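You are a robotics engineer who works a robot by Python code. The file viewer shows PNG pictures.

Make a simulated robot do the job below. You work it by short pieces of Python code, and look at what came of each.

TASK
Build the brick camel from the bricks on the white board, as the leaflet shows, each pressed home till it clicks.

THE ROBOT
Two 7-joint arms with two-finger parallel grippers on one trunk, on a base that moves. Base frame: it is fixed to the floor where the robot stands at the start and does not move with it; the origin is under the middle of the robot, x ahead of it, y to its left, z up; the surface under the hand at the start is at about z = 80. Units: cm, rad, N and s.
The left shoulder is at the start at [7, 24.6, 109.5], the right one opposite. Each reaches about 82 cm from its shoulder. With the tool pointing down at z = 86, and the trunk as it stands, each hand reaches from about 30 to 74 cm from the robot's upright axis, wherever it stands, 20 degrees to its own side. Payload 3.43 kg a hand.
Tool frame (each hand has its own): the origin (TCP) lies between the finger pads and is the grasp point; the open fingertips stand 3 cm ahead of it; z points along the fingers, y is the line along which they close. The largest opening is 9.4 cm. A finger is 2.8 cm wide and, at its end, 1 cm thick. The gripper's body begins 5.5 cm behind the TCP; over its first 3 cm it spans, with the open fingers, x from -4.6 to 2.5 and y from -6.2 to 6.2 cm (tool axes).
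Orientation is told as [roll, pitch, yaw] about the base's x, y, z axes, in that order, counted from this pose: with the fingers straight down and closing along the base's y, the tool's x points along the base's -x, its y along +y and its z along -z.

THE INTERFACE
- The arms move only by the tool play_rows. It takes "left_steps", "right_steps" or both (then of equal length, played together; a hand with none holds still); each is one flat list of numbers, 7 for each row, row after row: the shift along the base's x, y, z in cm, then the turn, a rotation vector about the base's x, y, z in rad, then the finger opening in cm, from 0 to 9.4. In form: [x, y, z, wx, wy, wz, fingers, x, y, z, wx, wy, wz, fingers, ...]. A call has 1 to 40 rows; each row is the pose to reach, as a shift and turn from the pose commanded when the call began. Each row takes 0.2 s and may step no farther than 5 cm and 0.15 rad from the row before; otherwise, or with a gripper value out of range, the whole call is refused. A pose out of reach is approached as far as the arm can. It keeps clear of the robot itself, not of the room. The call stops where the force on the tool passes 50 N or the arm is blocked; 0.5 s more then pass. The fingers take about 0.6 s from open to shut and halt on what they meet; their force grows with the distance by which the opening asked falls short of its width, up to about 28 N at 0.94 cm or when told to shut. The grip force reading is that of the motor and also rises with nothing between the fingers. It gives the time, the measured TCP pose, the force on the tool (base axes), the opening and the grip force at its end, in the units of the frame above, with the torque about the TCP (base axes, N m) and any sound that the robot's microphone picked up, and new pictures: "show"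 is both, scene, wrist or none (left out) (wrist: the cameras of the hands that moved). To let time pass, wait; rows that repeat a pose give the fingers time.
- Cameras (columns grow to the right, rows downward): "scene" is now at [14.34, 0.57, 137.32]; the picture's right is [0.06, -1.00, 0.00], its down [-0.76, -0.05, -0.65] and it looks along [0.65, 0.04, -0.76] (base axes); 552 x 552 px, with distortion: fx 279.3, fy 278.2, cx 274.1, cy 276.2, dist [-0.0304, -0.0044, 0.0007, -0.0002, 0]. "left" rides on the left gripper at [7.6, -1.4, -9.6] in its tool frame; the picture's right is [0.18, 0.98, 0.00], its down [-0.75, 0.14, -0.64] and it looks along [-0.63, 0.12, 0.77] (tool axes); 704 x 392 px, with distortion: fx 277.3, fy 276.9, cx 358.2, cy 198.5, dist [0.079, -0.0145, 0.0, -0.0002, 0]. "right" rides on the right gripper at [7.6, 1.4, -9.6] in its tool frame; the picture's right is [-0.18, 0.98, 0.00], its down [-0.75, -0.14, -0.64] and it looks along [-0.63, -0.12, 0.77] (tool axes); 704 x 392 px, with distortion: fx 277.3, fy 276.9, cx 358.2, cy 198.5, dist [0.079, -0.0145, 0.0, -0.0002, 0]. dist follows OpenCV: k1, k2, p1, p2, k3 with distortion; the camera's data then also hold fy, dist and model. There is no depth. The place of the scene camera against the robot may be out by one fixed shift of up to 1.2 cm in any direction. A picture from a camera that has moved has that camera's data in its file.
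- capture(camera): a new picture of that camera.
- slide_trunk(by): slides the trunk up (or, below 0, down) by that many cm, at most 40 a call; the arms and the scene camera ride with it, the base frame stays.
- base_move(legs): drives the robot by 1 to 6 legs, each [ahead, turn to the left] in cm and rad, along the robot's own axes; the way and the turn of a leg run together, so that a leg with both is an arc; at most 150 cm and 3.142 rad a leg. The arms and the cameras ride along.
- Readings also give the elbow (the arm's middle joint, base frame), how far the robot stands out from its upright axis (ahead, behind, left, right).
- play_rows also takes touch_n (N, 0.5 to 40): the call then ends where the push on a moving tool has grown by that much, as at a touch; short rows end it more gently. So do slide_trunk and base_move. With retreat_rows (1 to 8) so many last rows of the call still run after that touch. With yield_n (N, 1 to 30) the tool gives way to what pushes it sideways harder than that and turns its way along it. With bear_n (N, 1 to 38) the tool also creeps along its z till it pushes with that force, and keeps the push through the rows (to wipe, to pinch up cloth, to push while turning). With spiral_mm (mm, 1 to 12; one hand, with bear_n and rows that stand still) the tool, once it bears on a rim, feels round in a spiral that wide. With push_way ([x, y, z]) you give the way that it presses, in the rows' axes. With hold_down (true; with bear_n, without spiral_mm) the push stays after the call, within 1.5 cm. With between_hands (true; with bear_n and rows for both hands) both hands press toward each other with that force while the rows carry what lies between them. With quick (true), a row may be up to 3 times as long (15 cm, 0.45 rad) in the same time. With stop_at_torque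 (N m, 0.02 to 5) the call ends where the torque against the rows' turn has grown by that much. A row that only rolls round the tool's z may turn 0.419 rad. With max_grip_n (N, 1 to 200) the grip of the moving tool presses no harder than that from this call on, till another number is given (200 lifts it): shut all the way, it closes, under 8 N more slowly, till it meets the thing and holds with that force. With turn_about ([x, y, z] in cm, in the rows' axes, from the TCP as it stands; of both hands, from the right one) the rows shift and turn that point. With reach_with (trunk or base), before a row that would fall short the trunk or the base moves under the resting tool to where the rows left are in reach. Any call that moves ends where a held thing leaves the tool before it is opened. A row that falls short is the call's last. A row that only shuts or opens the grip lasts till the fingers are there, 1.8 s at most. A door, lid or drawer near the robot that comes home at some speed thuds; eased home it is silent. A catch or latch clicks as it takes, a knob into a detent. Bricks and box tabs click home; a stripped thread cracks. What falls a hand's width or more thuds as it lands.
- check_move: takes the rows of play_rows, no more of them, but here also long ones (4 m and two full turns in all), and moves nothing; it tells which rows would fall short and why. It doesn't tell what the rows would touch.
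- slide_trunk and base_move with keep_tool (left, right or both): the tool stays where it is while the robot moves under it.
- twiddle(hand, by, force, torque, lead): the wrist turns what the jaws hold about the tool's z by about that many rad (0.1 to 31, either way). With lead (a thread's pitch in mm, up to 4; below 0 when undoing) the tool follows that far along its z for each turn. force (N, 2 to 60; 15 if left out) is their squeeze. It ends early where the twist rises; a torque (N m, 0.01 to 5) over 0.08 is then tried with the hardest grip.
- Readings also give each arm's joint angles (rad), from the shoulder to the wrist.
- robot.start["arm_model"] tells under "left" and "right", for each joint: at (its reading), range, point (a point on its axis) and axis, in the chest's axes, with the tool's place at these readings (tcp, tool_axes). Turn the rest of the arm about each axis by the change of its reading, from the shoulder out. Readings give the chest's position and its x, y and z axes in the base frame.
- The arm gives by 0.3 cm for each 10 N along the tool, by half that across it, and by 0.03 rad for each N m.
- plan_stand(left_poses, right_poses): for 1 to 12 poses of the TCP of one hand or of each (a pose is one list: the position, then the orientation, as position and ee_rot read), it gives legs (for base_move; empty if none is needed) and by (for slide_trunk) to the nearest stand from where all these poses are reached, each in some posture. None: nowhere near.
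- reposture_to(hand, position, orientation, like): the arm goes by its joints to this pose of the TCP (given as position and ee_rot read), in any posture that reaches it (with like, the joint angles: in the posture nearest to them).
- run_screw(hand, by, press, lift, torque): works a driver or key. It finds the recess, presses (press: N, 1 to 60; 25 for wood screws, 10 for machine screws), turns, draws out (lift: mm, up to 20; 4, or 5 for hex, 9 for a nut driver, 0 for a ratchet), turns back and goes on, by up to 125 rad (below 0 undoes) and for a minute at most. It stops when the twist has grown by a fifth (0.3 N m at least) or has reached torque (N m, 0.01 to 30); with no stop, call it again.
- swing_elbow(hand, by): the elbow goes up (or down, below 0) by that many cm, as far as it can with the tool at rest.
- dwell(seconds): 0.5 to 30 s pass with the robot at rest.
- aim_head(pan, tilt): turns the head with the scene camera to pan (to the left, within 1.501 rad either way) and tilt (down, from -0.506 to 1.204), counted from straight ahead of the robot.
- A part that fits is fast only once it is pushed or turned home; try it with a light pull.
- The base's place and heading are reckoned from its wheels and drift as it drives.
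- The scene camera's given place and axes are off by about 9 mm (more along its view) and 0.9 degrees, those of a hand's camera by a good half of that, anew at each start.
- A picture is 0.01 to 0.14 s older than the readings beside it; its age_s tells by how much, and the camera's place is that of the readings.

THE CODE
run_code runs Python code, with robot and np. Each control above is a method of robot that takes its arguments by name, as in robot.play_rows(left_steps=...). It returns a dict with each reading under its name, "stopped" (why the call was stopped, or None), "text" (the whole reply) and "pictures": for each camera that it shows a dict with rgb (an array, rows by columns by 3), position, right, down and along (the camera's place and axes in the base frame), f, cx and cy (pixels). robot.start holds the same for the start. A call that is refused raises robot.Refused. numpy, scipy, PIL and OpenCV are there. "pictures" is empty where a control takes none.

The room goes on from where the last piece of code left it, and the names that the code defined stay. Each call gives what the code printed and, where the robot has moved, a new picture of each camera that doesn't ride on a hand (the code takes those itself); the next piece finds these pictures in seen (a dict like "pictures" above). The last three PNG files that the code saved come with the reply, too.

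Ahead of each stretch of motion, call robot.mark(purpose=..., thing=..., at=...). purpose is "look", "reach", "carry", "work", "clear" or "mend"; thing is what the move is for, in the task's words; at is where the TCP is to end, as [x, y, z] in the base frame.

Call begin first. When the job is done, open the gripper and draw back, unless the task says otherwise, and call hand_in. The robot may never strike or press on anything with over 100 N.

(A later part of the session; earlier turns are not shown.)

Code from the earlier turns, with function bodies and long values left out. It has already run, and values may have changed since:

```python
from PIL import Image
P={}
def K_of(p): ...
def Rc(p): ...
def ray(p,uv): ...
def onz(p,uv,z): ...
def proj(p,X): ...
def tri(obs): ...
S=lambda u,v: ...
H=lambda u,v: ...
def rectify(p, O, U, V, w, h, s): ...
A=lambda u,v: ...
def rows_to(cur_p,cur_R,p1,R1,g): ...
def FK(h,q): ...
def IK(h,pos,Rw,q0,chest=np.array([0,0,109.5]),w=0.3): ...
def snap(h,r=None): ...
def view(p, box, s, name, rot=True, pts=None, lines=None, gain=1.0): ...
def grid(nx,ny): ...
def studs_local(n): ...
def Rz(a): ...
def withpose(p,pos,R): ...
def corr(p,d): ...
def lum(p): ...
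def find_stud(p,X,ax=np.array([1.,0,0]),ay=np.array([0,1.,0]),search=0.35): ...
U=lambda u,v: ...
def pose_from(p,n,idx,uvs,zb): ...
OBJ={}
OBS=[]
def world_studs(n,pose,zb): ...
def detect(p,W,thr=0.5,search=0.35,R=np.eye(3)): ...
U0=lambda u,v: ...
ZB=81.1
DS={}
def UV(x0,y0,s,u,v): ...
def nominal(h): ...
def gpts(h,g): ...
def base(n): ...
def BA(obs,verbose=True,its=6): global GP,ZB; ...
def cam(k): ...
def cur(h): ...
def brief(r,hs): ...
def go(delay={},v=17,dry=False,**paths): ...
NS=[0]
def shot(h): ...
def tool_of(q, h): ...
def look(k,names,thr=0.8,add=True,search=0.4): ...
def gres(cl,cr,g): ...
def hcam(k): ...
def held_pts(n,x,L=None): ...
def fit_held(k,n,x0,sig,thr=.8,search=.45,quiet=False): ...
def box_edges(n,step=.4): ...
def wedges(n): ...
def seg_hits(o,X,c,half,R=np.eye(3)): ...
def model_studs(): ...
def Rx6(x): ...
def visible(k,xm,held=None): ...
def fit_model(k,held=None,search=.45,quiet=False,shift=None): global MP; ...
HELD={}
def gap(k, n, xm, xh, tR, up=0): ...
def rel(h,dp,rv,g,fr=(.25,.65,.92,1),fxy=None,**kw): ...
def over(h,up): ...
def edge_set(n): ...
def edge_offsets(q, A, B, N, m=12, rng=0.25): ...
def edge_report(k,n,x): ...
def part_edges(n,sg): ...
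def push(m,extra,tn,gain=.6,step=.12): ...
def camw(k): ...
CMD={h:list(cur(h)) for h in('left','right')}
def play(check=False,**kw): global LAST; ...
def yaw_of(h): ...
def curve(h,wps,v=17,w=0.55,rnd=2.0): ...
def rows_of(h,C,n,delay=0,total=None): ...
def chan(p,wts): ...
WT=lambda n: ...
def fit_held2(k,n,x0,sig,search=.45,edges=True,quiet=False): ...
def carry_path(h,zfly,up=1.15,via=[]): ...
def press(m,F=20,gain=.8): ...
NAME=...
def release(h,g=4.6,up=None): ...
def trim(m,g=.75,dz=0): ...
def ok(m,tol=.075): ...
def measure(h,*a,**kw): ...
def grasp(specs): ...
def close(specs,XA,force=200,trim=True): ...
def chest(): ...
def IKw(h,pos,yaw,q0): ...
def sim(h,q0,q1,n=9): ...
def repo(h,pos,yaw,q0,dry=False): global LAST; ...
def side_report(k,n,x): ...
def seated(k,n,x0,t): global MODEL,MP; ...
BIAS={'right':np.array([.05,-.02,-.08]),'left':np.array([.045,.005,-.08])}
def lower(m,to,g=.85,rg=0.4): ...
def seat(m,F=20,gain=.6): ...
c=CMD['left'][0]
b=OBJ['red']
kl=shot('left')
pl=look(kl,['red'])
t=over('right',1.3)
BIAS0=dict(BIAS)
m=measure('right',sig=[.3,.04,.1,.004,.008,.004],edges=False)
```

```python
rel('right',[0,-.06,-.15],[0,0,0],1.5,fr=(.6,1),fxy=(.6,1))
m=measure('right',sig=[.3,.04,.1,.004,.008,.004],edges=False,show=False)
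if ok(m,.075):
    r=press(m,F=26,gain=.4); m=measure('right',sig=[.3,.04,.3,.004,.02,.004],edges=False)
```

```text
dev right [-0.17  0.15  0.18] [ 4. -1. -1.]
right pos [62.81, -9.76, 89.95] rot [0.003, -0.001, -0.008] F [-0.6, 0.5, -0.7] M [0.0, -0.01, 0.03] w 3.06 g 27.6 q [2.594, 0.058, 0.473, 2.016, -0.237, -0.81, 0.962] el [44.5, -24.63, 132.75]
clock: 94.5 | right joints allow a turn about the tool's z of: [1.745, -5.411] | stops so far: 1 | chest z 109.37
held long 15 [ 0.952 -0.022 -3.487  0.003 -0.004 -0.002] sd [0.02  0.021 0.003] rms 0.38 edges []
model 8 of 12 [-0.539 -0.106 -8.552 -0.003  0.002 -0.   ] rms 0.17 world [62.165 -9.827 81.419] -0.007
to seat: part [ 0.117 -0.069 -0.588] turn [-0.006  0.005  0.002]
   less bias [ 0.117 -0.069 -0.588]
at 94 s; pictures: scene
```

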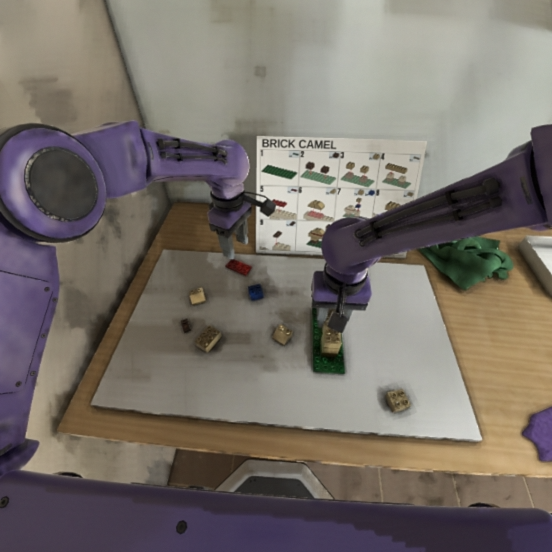

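```python
m['e'][:2]=[.05,-.03]
r=press(m,F=20,gain=1); m=measure('right',sig=[.3,.04,.3,.004,.02,.004],edges=False)
```

```text
dev right [-0.    0.07  0.98] [ 2. -1.  3.]
right pos [62.99, -9.83, 89.31] rot [0.002, -0.001, -0.005] F [0.3, -0.5, 25.9] M [-0.06, 0.24, 0.07] w 3.06 g 27.6 q [2.571, 0.051, 0.463, 2.004, -0.246, -0.796, 0.951] el [45.44, -24.39, 132.42]
clock: 96.2 | right joints allow a turn about the tool's z of: [1.571, -4.887] | heard: click | stops so far: 1 | chest z 109.37
held long 15 [ 0.96  -0.022 -3.488  0.003 -0.003 -0.002] sd [0.021 0.022 0.003] rms 0.36 edges []
model 8 of 12 [-0.682 -0.02  -7.972 -0.001  0.002 -0.003] rms 0.21 world [62.048 -9.952 81.489] -0.009
to seat: part [-0.033  0.003 -0.007] turn [-0.005  0.005 -0.001]
   less bias [-0.033  0.003 -0.007]
at 96 s; pictures: scene, a.png
```

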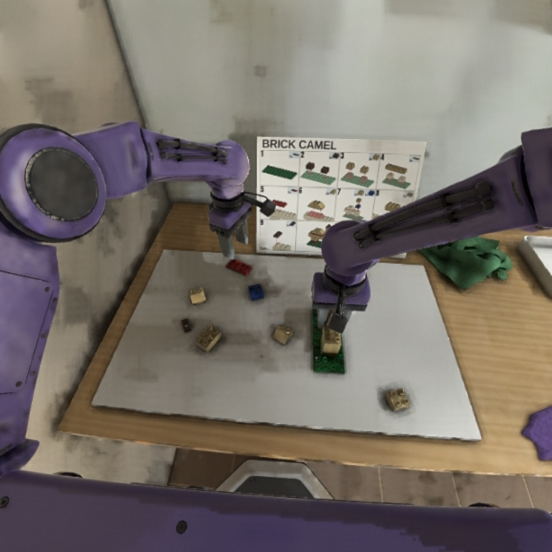

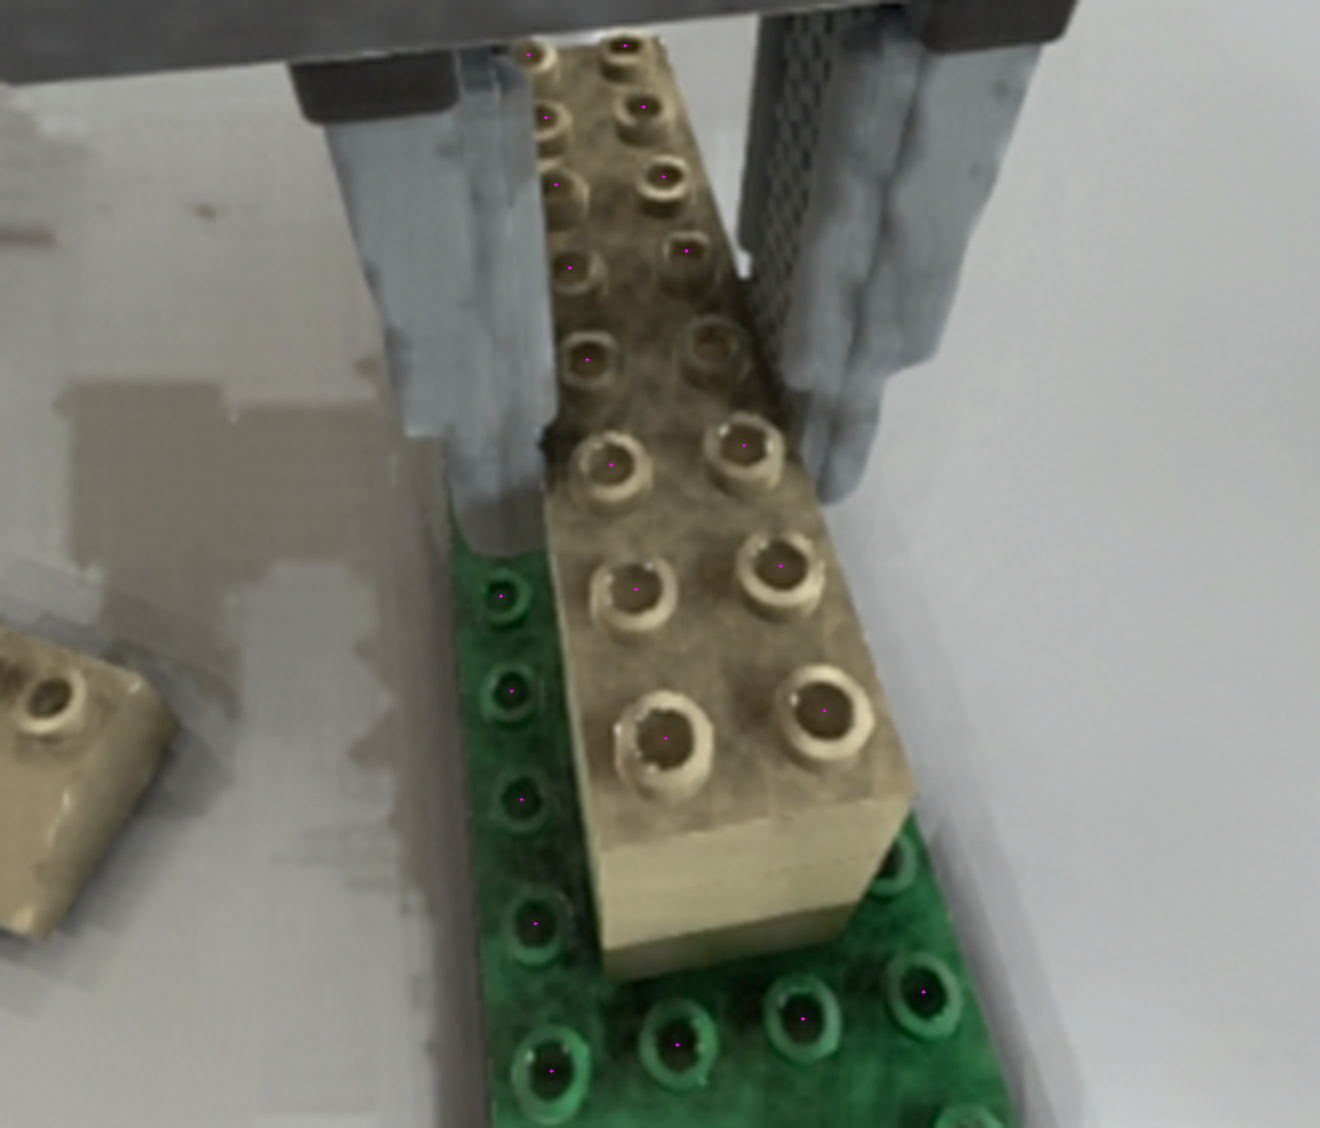

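```python
u=float(cur('right')[0][2]-CMD['right'][0][2])
robot.mark(purpose='work',thing=NAME['long'],at=[63,-9.8,89.8])
play(right_steps=[0,0,u*.6,0,0,0,1.5, 0,0,u+.15,0,0,0,1.5, 0,0,u+.5,0,0,0,1.5])
k=shot('right'); xh,_=fit_held2(k,'long',m['xh'],[.3,.04,.3,.004,.02,.004],edges=False)
xm,p2,tR=fit_model(k,('long',xh),shift=[0,0,.4]); print(gap(k,'long',xm,xh,tR)[2])
view(P[k],(190,110,520,392),4,'a.png',pts=p2,gain=1.3)
kl=shot('left'); view(P[kl],(0,0,704,392),2,'b.png')
```

```text
dev right [ 0.11  0.01 -0.13] [4. 0. 1.]
right pos [63.1, -9.89, 89.68] rot [0.004, 0.0, -0.007] F [-0.3, 0.8, -0.4] M [0.01, -0.02, 0.01] w 3.06 g 27.9 q [2.59, 0.056, 0.466, 2.012, -0.236, -0.806, 0.953] el [44.54, -24.63, 132.53]
clock: 97.3 | right joints allow a turn about the tool's z of: [1.745, -5.411] | stops so far: 1 | chest z 109.41
held long 15 [ 0.956 -0.018 -3.487  0.005 -0.001 -0.002] sd [0.021 0.022 0.003] rms 0.35 edges []
model 8 of 12 [-0.69  -0.025 -7.963 -0.005  0.002 -0.003] rms 0.2 world [62.212 -9.804 81.857] -0.011
[-0.037  0.01   0.002]
at 97 s; pictures: scene, a.png, b.png
```

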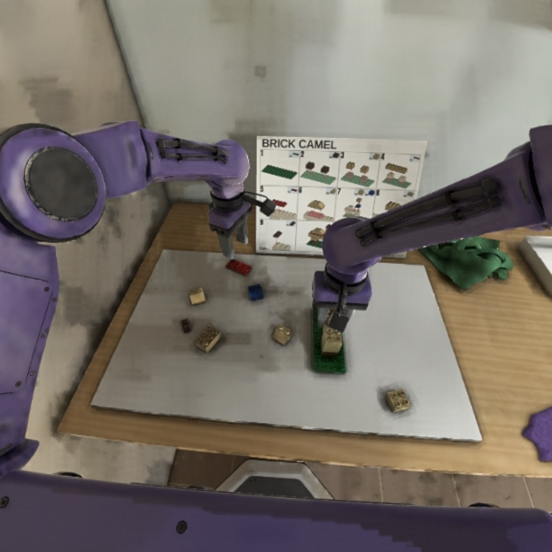

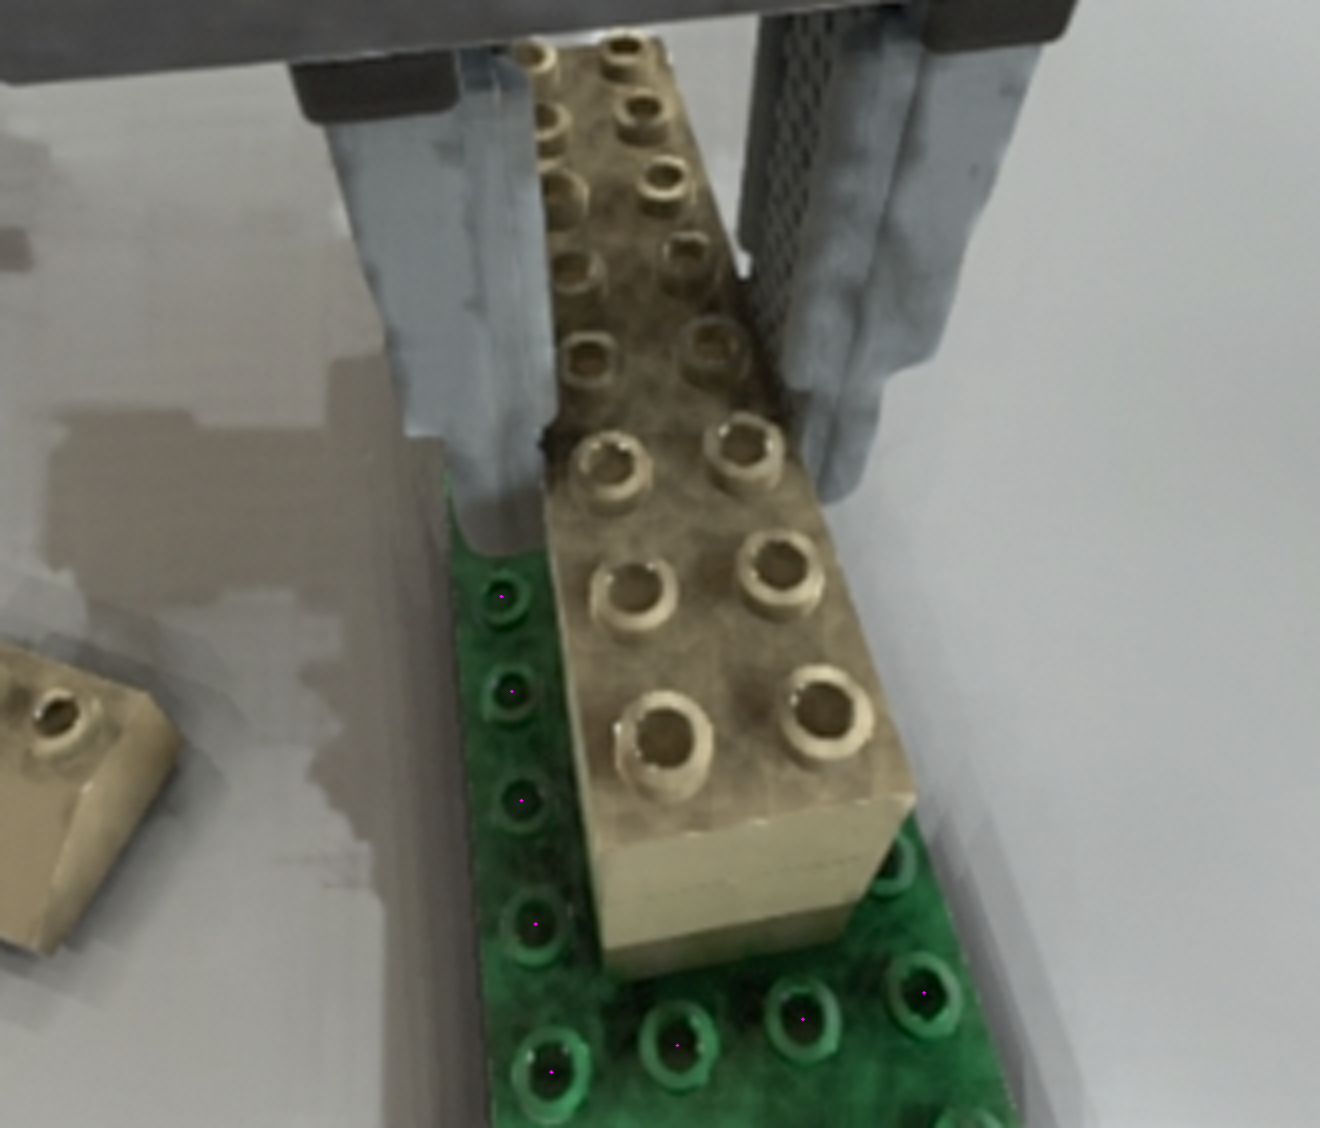

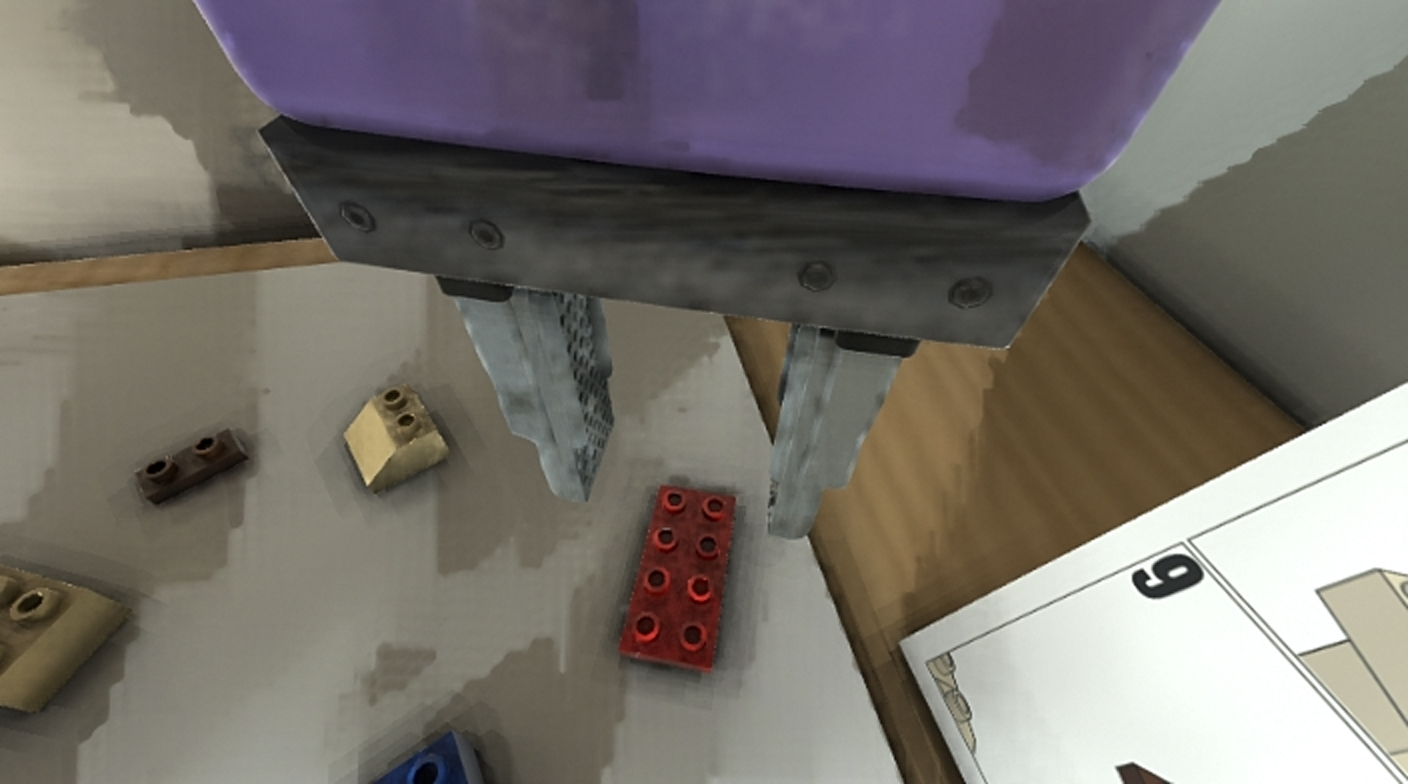

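```python
play(right_steps=[0,0,-.25,0,0,0,1.5, 0,0,-.45,0,0,0,1.5])
HELD['right']=('long',xh); BIAS=dict(BIAS0,left=BIAS['left'])
release('right',g=4.8,up=0.0)
BA(OBS,verbose=False)
c=CMD['right'][0]; b=OBJ['red']; s=OBJ['slope2']; print(s,b); ys=s[2]+np.pi
robot.mark(purpose='reach',thing=NAME['slope2']+' (right hand) and red 2x4 plate (left hand)',at=[s[0],s[1],ZB+3.5])
PL=dict(right=[[c[0],c[1],93,0,4.8],[62.3,-5,93.3,1.2,5],[s[0],s[1],89.8,ys,5],[s[0],s[1],87.3,ys,5]],left=[[b[0],b[1],85.6,b[2],4.8]])
kw=go(dry=True,delay={'left':22},**PL)
```

```text
dev right [ 0.   -0.03  0.15] [1. 0. 0.]
right pos [63.02, -9.93, 89.48] rot [0.002, 0.0, -0.007] F [-1.0, -0.3, -0.8] M [-0.02, 0.04, -0.01] w 3.06 g 28.7 q [2.583, 0.051, 0.463, 2.011, -0.239, -0.798, 0.951] el [44.75, -24.86, 132.79]
clock: 98.1 | right joints allow a turn about the tool's z of: [1.571, -5.411] | stops so far: 1 | chest z 109.41
   dev right [-0.04 -0.04  0.08] [3. 0. 0.]
right pos [62.98, -9.94, 89.45] rot [0.004, 0.0, -0.007] F [-0.1, 1.0, 0.2] M [0.0, -0.02, 0.0] w 4.76 g 0.2 q [2.583, 0.051, 0.463, 2.012, -0.239, -0.796, 0.951] el [44.75, -24.86, 132.79]
clock: 98.9 | right joints allow a turn about the tool's z of: [1.571, -5.411] | stops so far: 1 | chest z 109.42
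held long 16 [ 0.92  -0.035 -3.604 -0.001 -0.005 -0.001] sd [0.012 0.014 0.002] rms 0.2 edges [ 0.1 -0.1 -0.4  0.1 -1.2  0. ]
model 8 of 12 [-0.726 -0.029 -8.049 -0.005  0.002 -0.003] rms 0.14 world [62.201 -9.726 81.298] -0.009
seat check [-0.037  0.022  0.032]
[61.756 -0.029 -0.525] [81.354 12.393  1.146]
29 every row is in reach
at 99 s; pictures: scene
```

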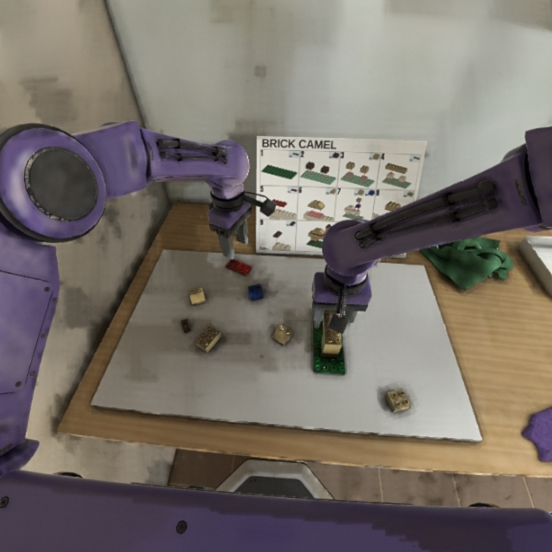

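```python
r=go(delay={'left':20},**PL); print(r['stands out'])
kl=shot('left'); pl=look(kl,['red']); kr=shot('right'); pr=look(kr,['slope2','head']); BA(OBS,verbose=False)
for h,k,n in(('left',kl,'red'),('right',kr,'slope2')): print(tool_of(cam(k),h)[0],OBJ[n],DS[k])
view(P[kl],(0,0,704,392),2,'a.png',pts=pl);view(P[kr],(0,0,704,392),2,'b.png',pts=pr)
```

```text
dev left [ 0.04 -0.01 -0.23] [ 2.  0. -2.]
   dev right [-0.23 -0.14  0.01] [ 1.  0. -1.]
left pos [81.39, 12.38, 85.37] rot [0.001, -0.002, 1.144] F [-0.4, -0.6, -0.2] M [0.03, -0.02, 0.0] w 4.8 g 0.0 q [2.086, -0.096, 0.258, 1.134, 0.089, -1.133, 1.787] el [53.26, 21.29, 121.31]
right pos [61.53, -0.17, 87.31] rot [-0.001, -0.001, 2.616] F [-0.1, 0.0, -0.1] M [0.0, -0.01, 0.01] w 5.0 g 0.1 q [2.051, 0.241, 1.023, 1.855, -0.838, -1.262, -0.88] el [53.41, -29.12, 121.45]
clock: 105.2 | left joints allow a turn about the tool's z of: [5.411, -1.396] | right joints allow a turn about the tool's z of: [3.142, -2.443] | stops so far: 1 | chest z 109.43
[67.1, 27.2, 30.9, 35.7]
red 8 [81.356 12.568  1.148] rms 0.11
slope2 2 [61.552 -0.053 -0.526] rms 0.08
head 3 [59.705 15.561 -0.516] rms 0.13
[81.433 12.337 85.487] [81.294 12.403  1.146] [ 0.022 -0.099 -0.018  0.001 -0.     0.001]
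[61.686 -0.039 87.284] [61.695 -0.022 -0.525] [-0.091 -0.022 -0.109 -0.001 -0.001 -0.001]
at 105 s; pictures: scene, a.png, b.png
```

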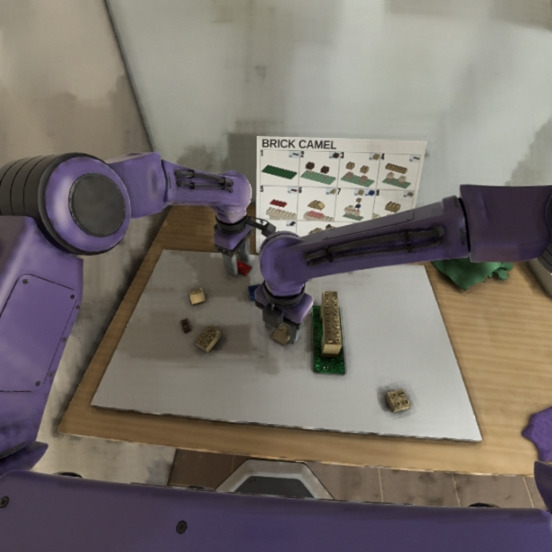

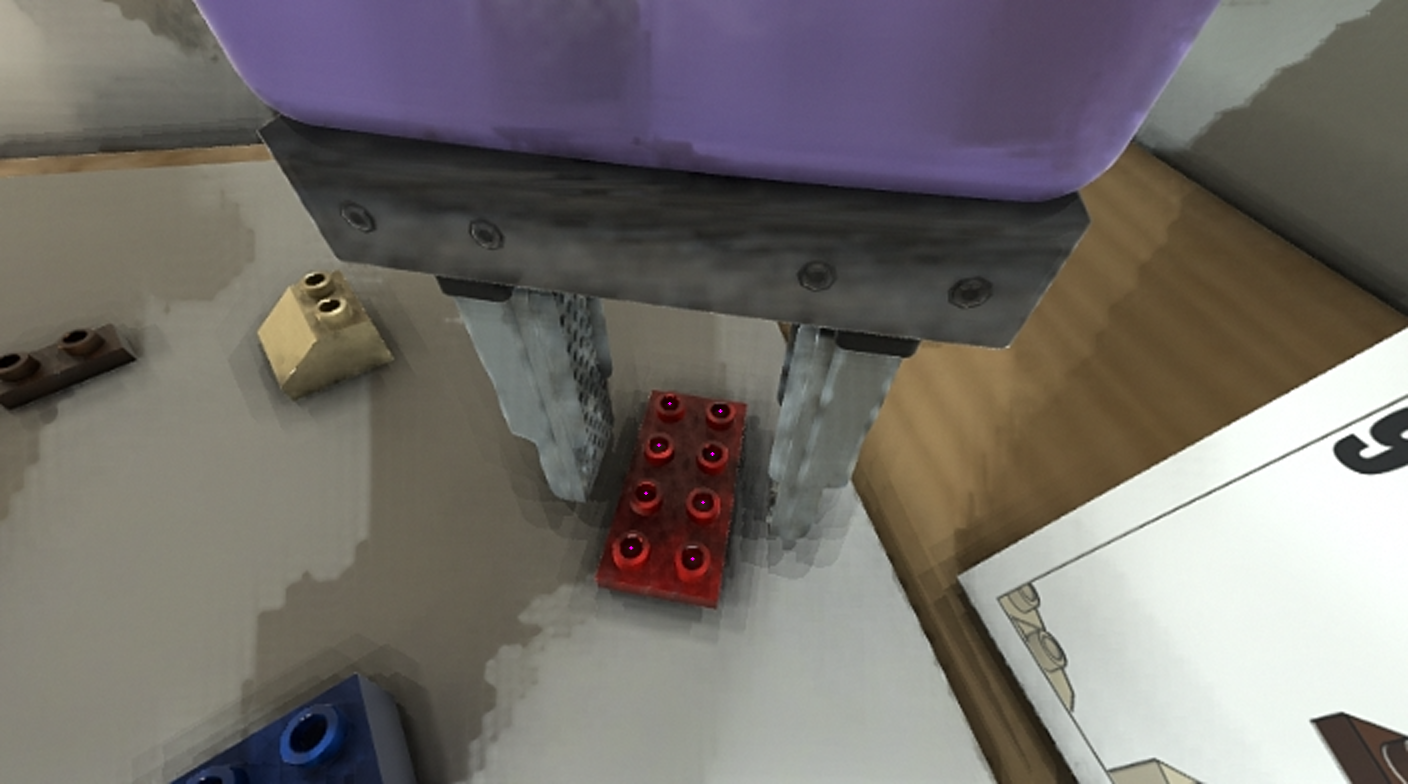

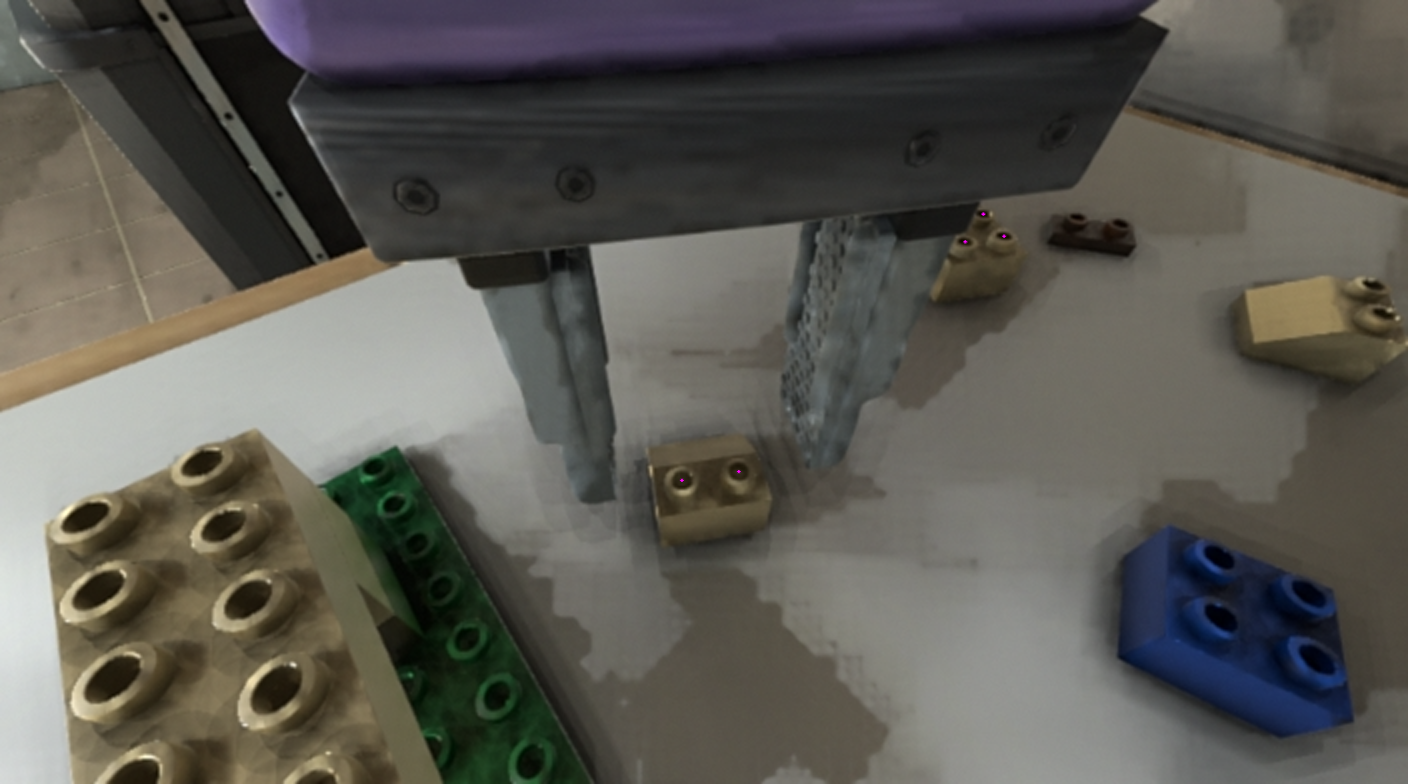

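```python
SP=dict(right=('slope2',kr,3.55,np.pi))
XA=grasp(SP); k0=f'r{NS[0]}'
look(k0,['slope2','blue','slope1'],search=.3); BA(OBS,verbose=False); tp,tR=tool_of(cam(k0),'right'); print('slope by BA',tR.inv().apply(np.r_[OBJ['slope2'][:2],ZB]-tp))
XA['right'][:3]=tR.inv().apply(np.r_[OBJ['slope2'][:2],ZB]-tp)
close(SP,XA); k1=f'r{NS[0]}'
tp,tR=tool_of(cam(kl),'left'); d=np.r_[OBJ['red'][:2],0]-np.r_[tp[:2],0]; print(d)
rows=[]
for z in [.25,.5,.65,.8,.9,1.0,1.1,1.2,1.3]: rows+=[float(d[0]*.7*min(1,z/.5)),float(d[1]*.7*min(1,z/.5)),-z,0,0,0,4.3]
robot.mark(purpose='reach',thing=NAME['red'],at=[81.3,12.4,84.6])
r=play(left_steps=rows,touch_n=2.5)
k=shot('left'); xa,pts=fit_held2(k,'red',[0,0,-3.25,0,0,0],[.5,.5,.5,.005,.005,.1])
a=view(P[k0],(270,170,430,290),5,None,gain=1.3);b_=view(P[k1],(270,170,430,290),5,None,gain=1.3); Image.fromarray(np.hstack([a,b_])).save('b.png')
view(P[k],(230,150,480,330),5,'a.png',pts=pts,gain=1.3)
```

```text
dev right [-0.01  0.09 -0.01] [ 2.  2. -1.]
right pos [61.69, 0.07, 84.98] rot [-0.001, -0.003, 2.616] F [0.3, -0.8, 0.3] M [-0.02, 0.02, -0.02] w 5.0 g 0.2 q [2.012, 0.218, 0.991, 1.843, -0.892, -1.211, -0.88] el [54.05, -28.36, 120.27]
clock: 106.3 | right joints allow a turn about the tool's z of: [3.142, -2.443] | stops so far: 1 | chest z 109.43
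held slope2 2 [ 0.011  0.046 -3.544 -0.003 -0.    -3.136] sd [0.029 0.046 0.002] rms 0.11 edges [-0.1  0.2  0.1  0.1]
slope2 2 [61.587  0.048 -0.525] rms 0.07
blue 2 [72.664  6.988  0.343] rms 0.03
slope1 not seen 0
slope by BA [-0.01   0.045 -3.52 ]
   dev right [-0.    0.07 -0.05] [ 2.  2. -1.]
right pos [61.69, 0.07, 84.94] rot [-0.001, -0.003, 2.616] F [-0.4, 0.8, -0.3] M [-0.01, -0.01, 0.01] w 3.08 g 27.5 q [1.997, 0.225, 1.004, 1.841, -0.904, -1.225, -0.869] el [54.2, -28.1, 119.83]
clock: 107.4 | right joints allow a turn about the tool's z of: [3.142, -2.443] | stops so far: 1 | chest z 109.53
held slope2 2 [ 0.033 -0.01  -3.447  0.     0.003 -3.142] sd [0.042 0.076 0.006] rms 0.17 edges [-0.1 -0.  -0.  -0.1]
[-0.143  0.052  0.   ]
left pos [81.26, 12.32, 84.53] rot [0.001, 0.0, 1.144] F [0.3, -0.2, 1.0] M [-0.02, 0.05, -0.01] w 4.29 g 0.8 q [2.068, -0.101, 0.253, 1.134, 0.086, -1.112, 1.78] el [53.62, 21.06, 120.47]
clock: 109.7 | left joints allow a turn about the tool's z of: [5.411, -1.396] | stops so far: 1 | stopped in row 9 (left hand): the force on the tool changed by as much as was asked; the commanded pose now lies on the row's line, as far along as the tool got | chest z 109.53
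held red 8 [ 0.083  0.055 -3.209  0.002  0.001  0.   ] sd [0.019 0.029 0.004] rms 0.08 edges [ 0.2 -0.1 -0.  -0.2  0.7 -0.1]
at 110 s; pictures: scene, b.png, a.png
```

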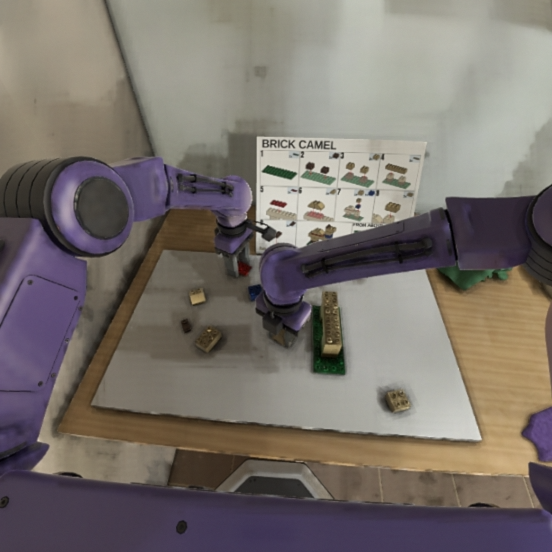

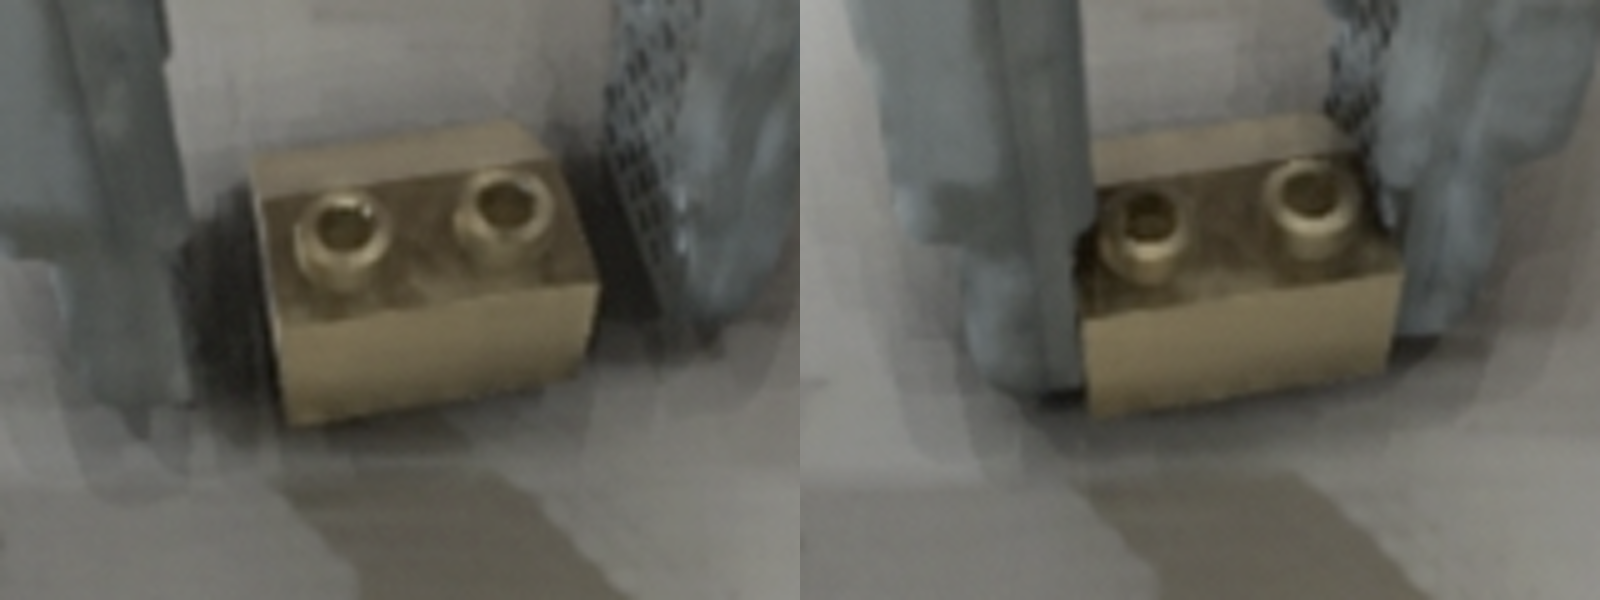

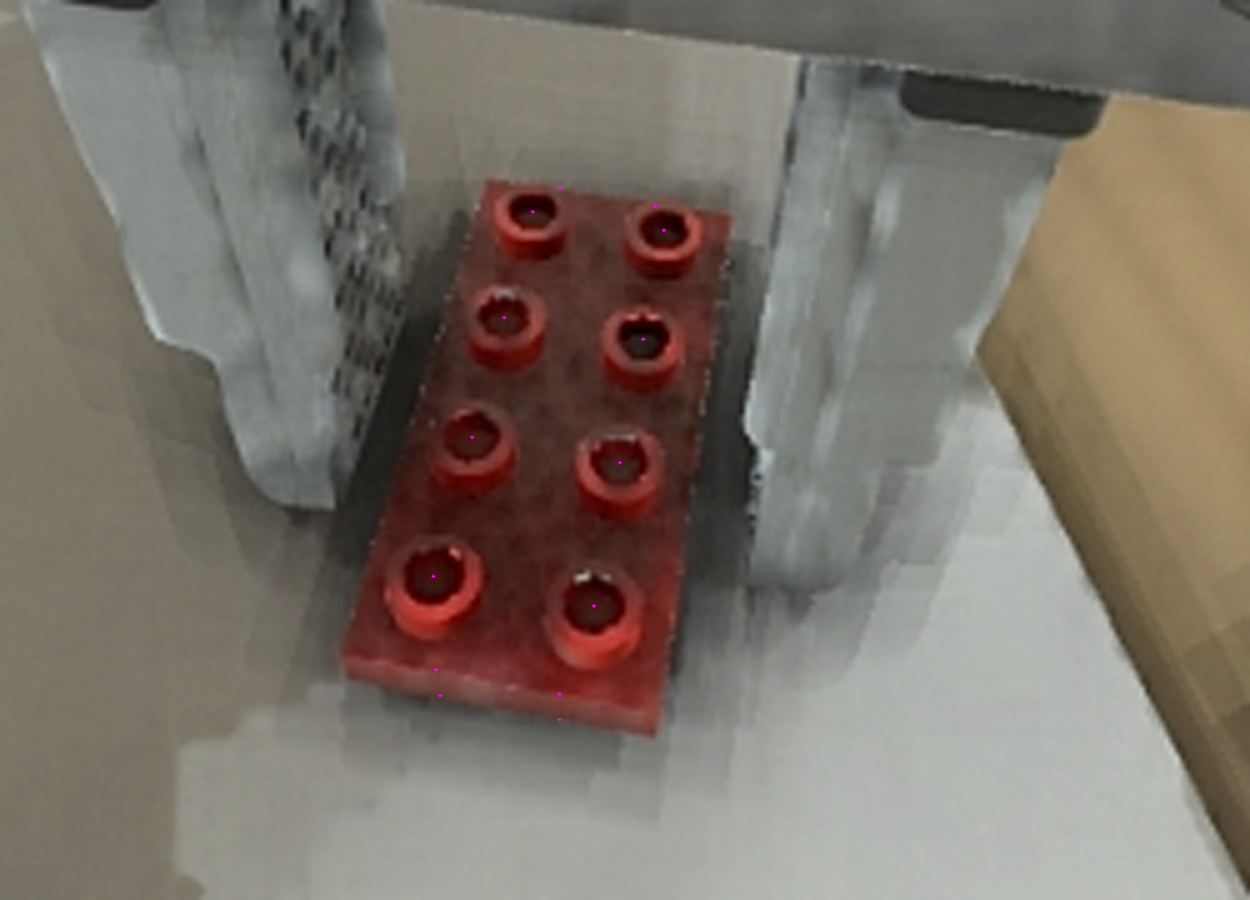

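```python
r=play(left_steps=[0,0,0,0,0,0,1.5],max_grip_n=14)
k=shot('left'); xh,pts=fit_held2(k,'red',[xa[0],0,xa[2],0,xa[4],0],[.3,.1,.1,.006,.008,.01]); HELD['left']=('red',xh)
robot.mark(purpose='carry',thing=NAME['red']+' (left hand) and rear tan slope (right hand)',at=[float(a) for a in over('left',0)[:3]])
c=CMD['right'][0]; cl=CMD['left'][0]; y=yaw_of('right')
if 2.9<r['left_gripper_width']<3.25 and xh[2]>-3.3:
    r=go(right=[[c[0],c[1],89,y,1.5],[62.5,-2,94.3,y-.5,1.5],[67,-25,95.5,-.01,1.5]],left=[[cl[0],cl[1],87,yaw_of('left'),1.5],[80.5,11.5,93.5,1.1,1.5]])
    k=shot('left'); x2,pts=fit_held2(k,'red',xh,[.3,.1,.3,.02,.05,.01]); view(P[k],(0,0,704,392),2,'a.png',pts=pts)
    t=over('left',3.0); repo('left',t[:3],t[3],[2.3,-.25,.8,1.4,-.3,-1.15,1.4],dry=True)
```

```text
dev left [0. 0. 0.] [0. 0. 0.]
left pos [81.26, 12.32, 84.53] rot [0.001, 0.0, 1.144] F [-0.1, 0.6, 0.8] M [-0.01, -0.04, -0.01] w 3.12 g 13.9 q [2.068, -0.101, 0.253, 1.134, 0.086, -1.114, 1.78] el [53.62, 21.06, 120.47]
clock: 110.8 | left joints allow a turn about the tool's z of: [5.411, -1.396] | stops so far: 1 | chest z 109.53
held red 8 [ 0.069  0.016 -3.164 -0.     0.003 -0.002] sd [0.022 0.035 0.005] rms 0.18 edges [ 0.2 -0.   0.  -0.2  0.6 -0. ]
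   dev left [-0.01  0.1   0.13] [0. 1. 4.]
   dev right [ 0.04  0.04 -0.08] [ 2. -1.  3.]
left pos [80.49, 11.6, 93.63] rot [0.001, 0.0, 1.104] F [0.7, -0.2, -0.5] M [0.05, 0.0, 0.03] w 3.11 g 13.9 q [2.258, -0.084, 0.295, 1.192, 0.157, -1.278, 1.803] el [51.0, 21.42, 125.46]
right pos [67.04, -24.96, 95.42] rot [0.002, -0.001, -0.007] F [0.1, 1.3, -0.2] M [0.01, 0.01, -0.01] w 3.08 g 28.4 q [2.714, 0.435, 0.239, 1.953, -0.332, -1.086, 0.766] el [41.09, -36.28, 132.38]
clock: 119.1 | left joints allow a turn about the tool's z of: [5.585, -1.396] | right joints allow a turn about the tool's z of: [2.967, -4.538] | stops so far: 1 | chest z 109.58
held red 8 [ 0.051  0.008 -3.135 -0.005  0.001 -0.002] sd [0.025 0.04  0.006] rms 0.14 edges [-0.1  0.   0.1  0.1  0.  -0. ]
aim [ 2.31  -0.223  0.862  1.408 -0.208 -1.26   1.399] 0.0 [ 48.995  16.1   126.857]
   [80.5 11.6 93.6] [-0.  0. -1.] elbow [ 51.2  21.4 125.7]
   [79.1  8.6 93.4] [-0.01  0.   -1.  ] elbow [ 51.   20.7 125.8]
   [77.6  5.7 93.3] [-0.02  0.   -1.  ] elbow [ 50.8  20.  126. ]
   [75.8  2.8 93.3] [-0.02  0.   -1.  ] elbow [ 50.5  19.3 126.1]
   [74.   0.1 93.3] [-0.02  0.01 -1.  ] elbow [ 50.3  18.7 126.3]
   [72.  -2.6 93.4] [-0.02  0.01 -1.  ] elbow [ 50.   18.  126.4]
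   [69.9 -5.1 93.5] [-0.01  0.01 -1.  ] elbow [ 49.7  17.4 126.6]
   [67.7 -7.5 93.8] [-0.01  0.   -1.  ] elbow [ 49.3  16.7 126.7]
   [65.3 -9.8 94. ] [ 0. -0. -1.] elbow [ 49.   16.1 126.9]
at 119 s; pictures: scene, a.png
```

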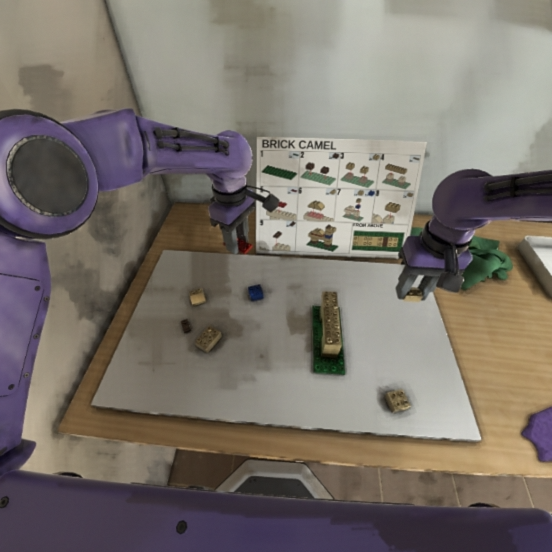

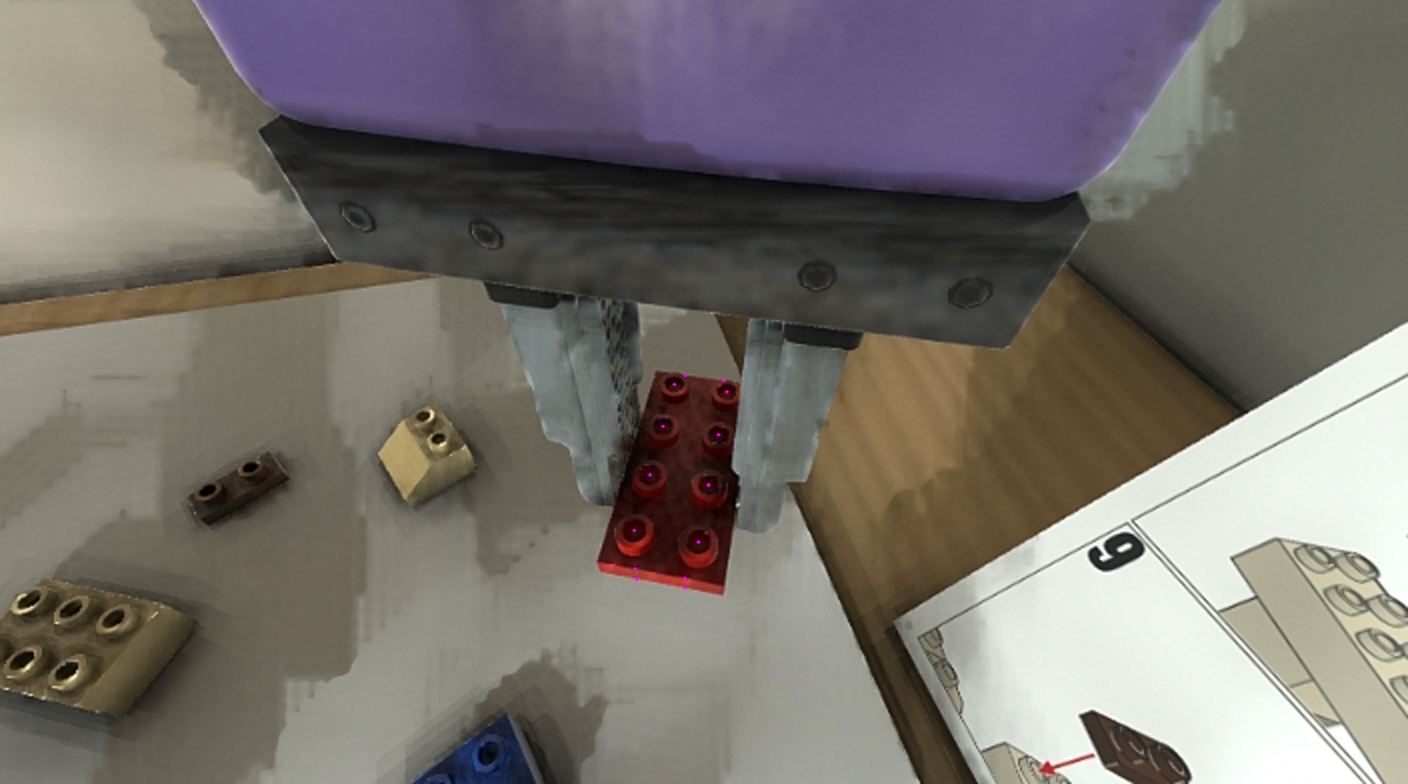

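```python
HELD['left']=('red',np.r_[(xh+x2)/2])
MP=np.array([62.35,-9.8,-.008]); t=over('left',2.6)
robot.mark(purpose='carry',thing=NAME['red'],at=[float(a) for a in over('left',0)[:3]])
r=repo('left',t[:3],t[3],[2.3,-.25,.8,1.4,-.3,-1.15,1.4])
BIAS['left']=np.array([.02,.005,-.04])
m=measure('left',name='b.png')
```

```text
aim [ 2.3   -0.229  0.857  1.4   -0.212 -1.254  1.397] 0.0 [ 49.145  15.949 126.59 ]
left pos [65.45, -9.84, 93.56] rot [0.001, -0.002, -0.012] F [-0.8, -0.5, 0.3] M [-0.03, -0.04, 0.01] w 3.11 g 14.0 q [2.267, -0.201, 0.897, 1.4, -0.272, -1.281, 1.44] el [49.72, 16.72, 126.06]
clock: 120.6 | stops so far: 1 | chest z 109.5
[52.7, 27.2, 31.0, 43.3]
held red 7 [ 0.015 -0.002 -3.081 -0.003  0.003 -0.001] sd [0.019 0.032 0.004] rms 0.13 edges [0.  0.1 0.1 0.2 0.  0.1]
model 8 of 20 [ -3.306  -0.115 -12.145   0.004   0.001   0.   ] rms 0.12 world [62.199 -9.939 81.346] -0.01
to seat: part [-0.113 -0.136 -2.668] turn [ 0.007 -0.001  0.001]
   less bias [-0.133 -0.141 -2.628]
at 121 s; pictures: scene, b.png
```

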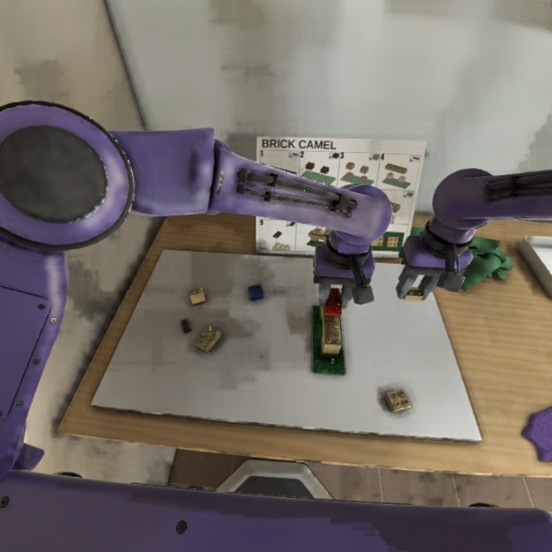

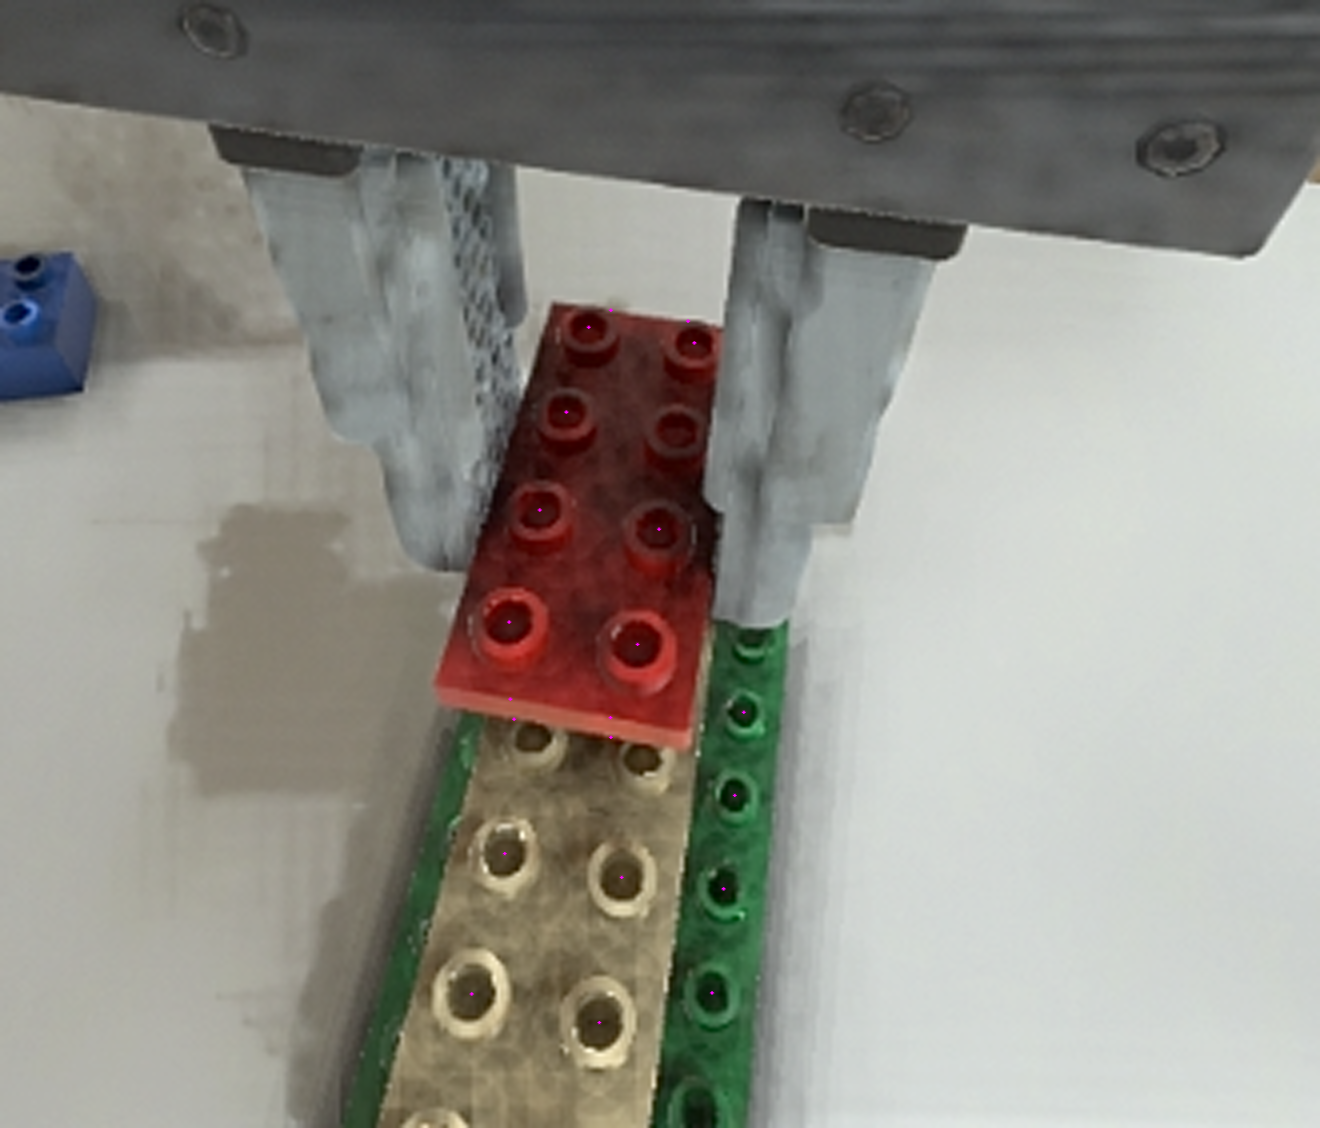

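```python
for kx in [k_ for k_ in P if k_[0]=='l' and '_r' in P[k_]][-3:]:
    D=detect(chan(hcam(kx),WT('red')),held_pts('red',m['xh']),search=.15); print(kx,np.array([d[1] for d in D if d[0] in(0,1,7)]).ravel())
lower(m,.62,g=.9); m=measure('left')
```

```text
l70 [354.116 120.408 386.342 126.152 366.292 199.212]
l71 [354.211 120.503 386.309 126.256 366.266 199.336]
l72 [354.107 120.41  386.202 125.983 366.333 199.687]
   dev left [ 0.06 -0.23 -0.01] [-3.  0. -2.]
left pos [65.43, -10.2, 91.6] rot [0.0, 0.0, -0.01] F [0.6, 1.0, 0.2] M [-0.01, -0.02, 0.04] w 3.11 g 14.3 q [2.224, -0.213, 0.887, 1.398, -0.316, -1.241, 1.447] el [50.42, 16.43, 125.08]
clock: 122.0 | left joints allow a turn about the tool's z of: [5.411, -0.524] | stops so far: 1 | chest z 109.56
held red 8 [ 0.026  0.004 -3.121 -0.003  0.008 -0.   ] sd [0.019 0.033 0.005] rms 0.2 edges [-0.1  0.   0.2  0.2  0.2  0.9]
model 9 of 20 [ -3.24    0.106 -10.13    0.004   0.001  -0.004] rms 0.14 world [62.217 -9.941 81.36 ] -0.01
to seat: part [-0.061  0.064 -0.611] turn [ 0.007 -0.008 -0.003]
   less bias [-0.081  0.059 -0.571]
at 122 s; pictures: scene, a.png
```

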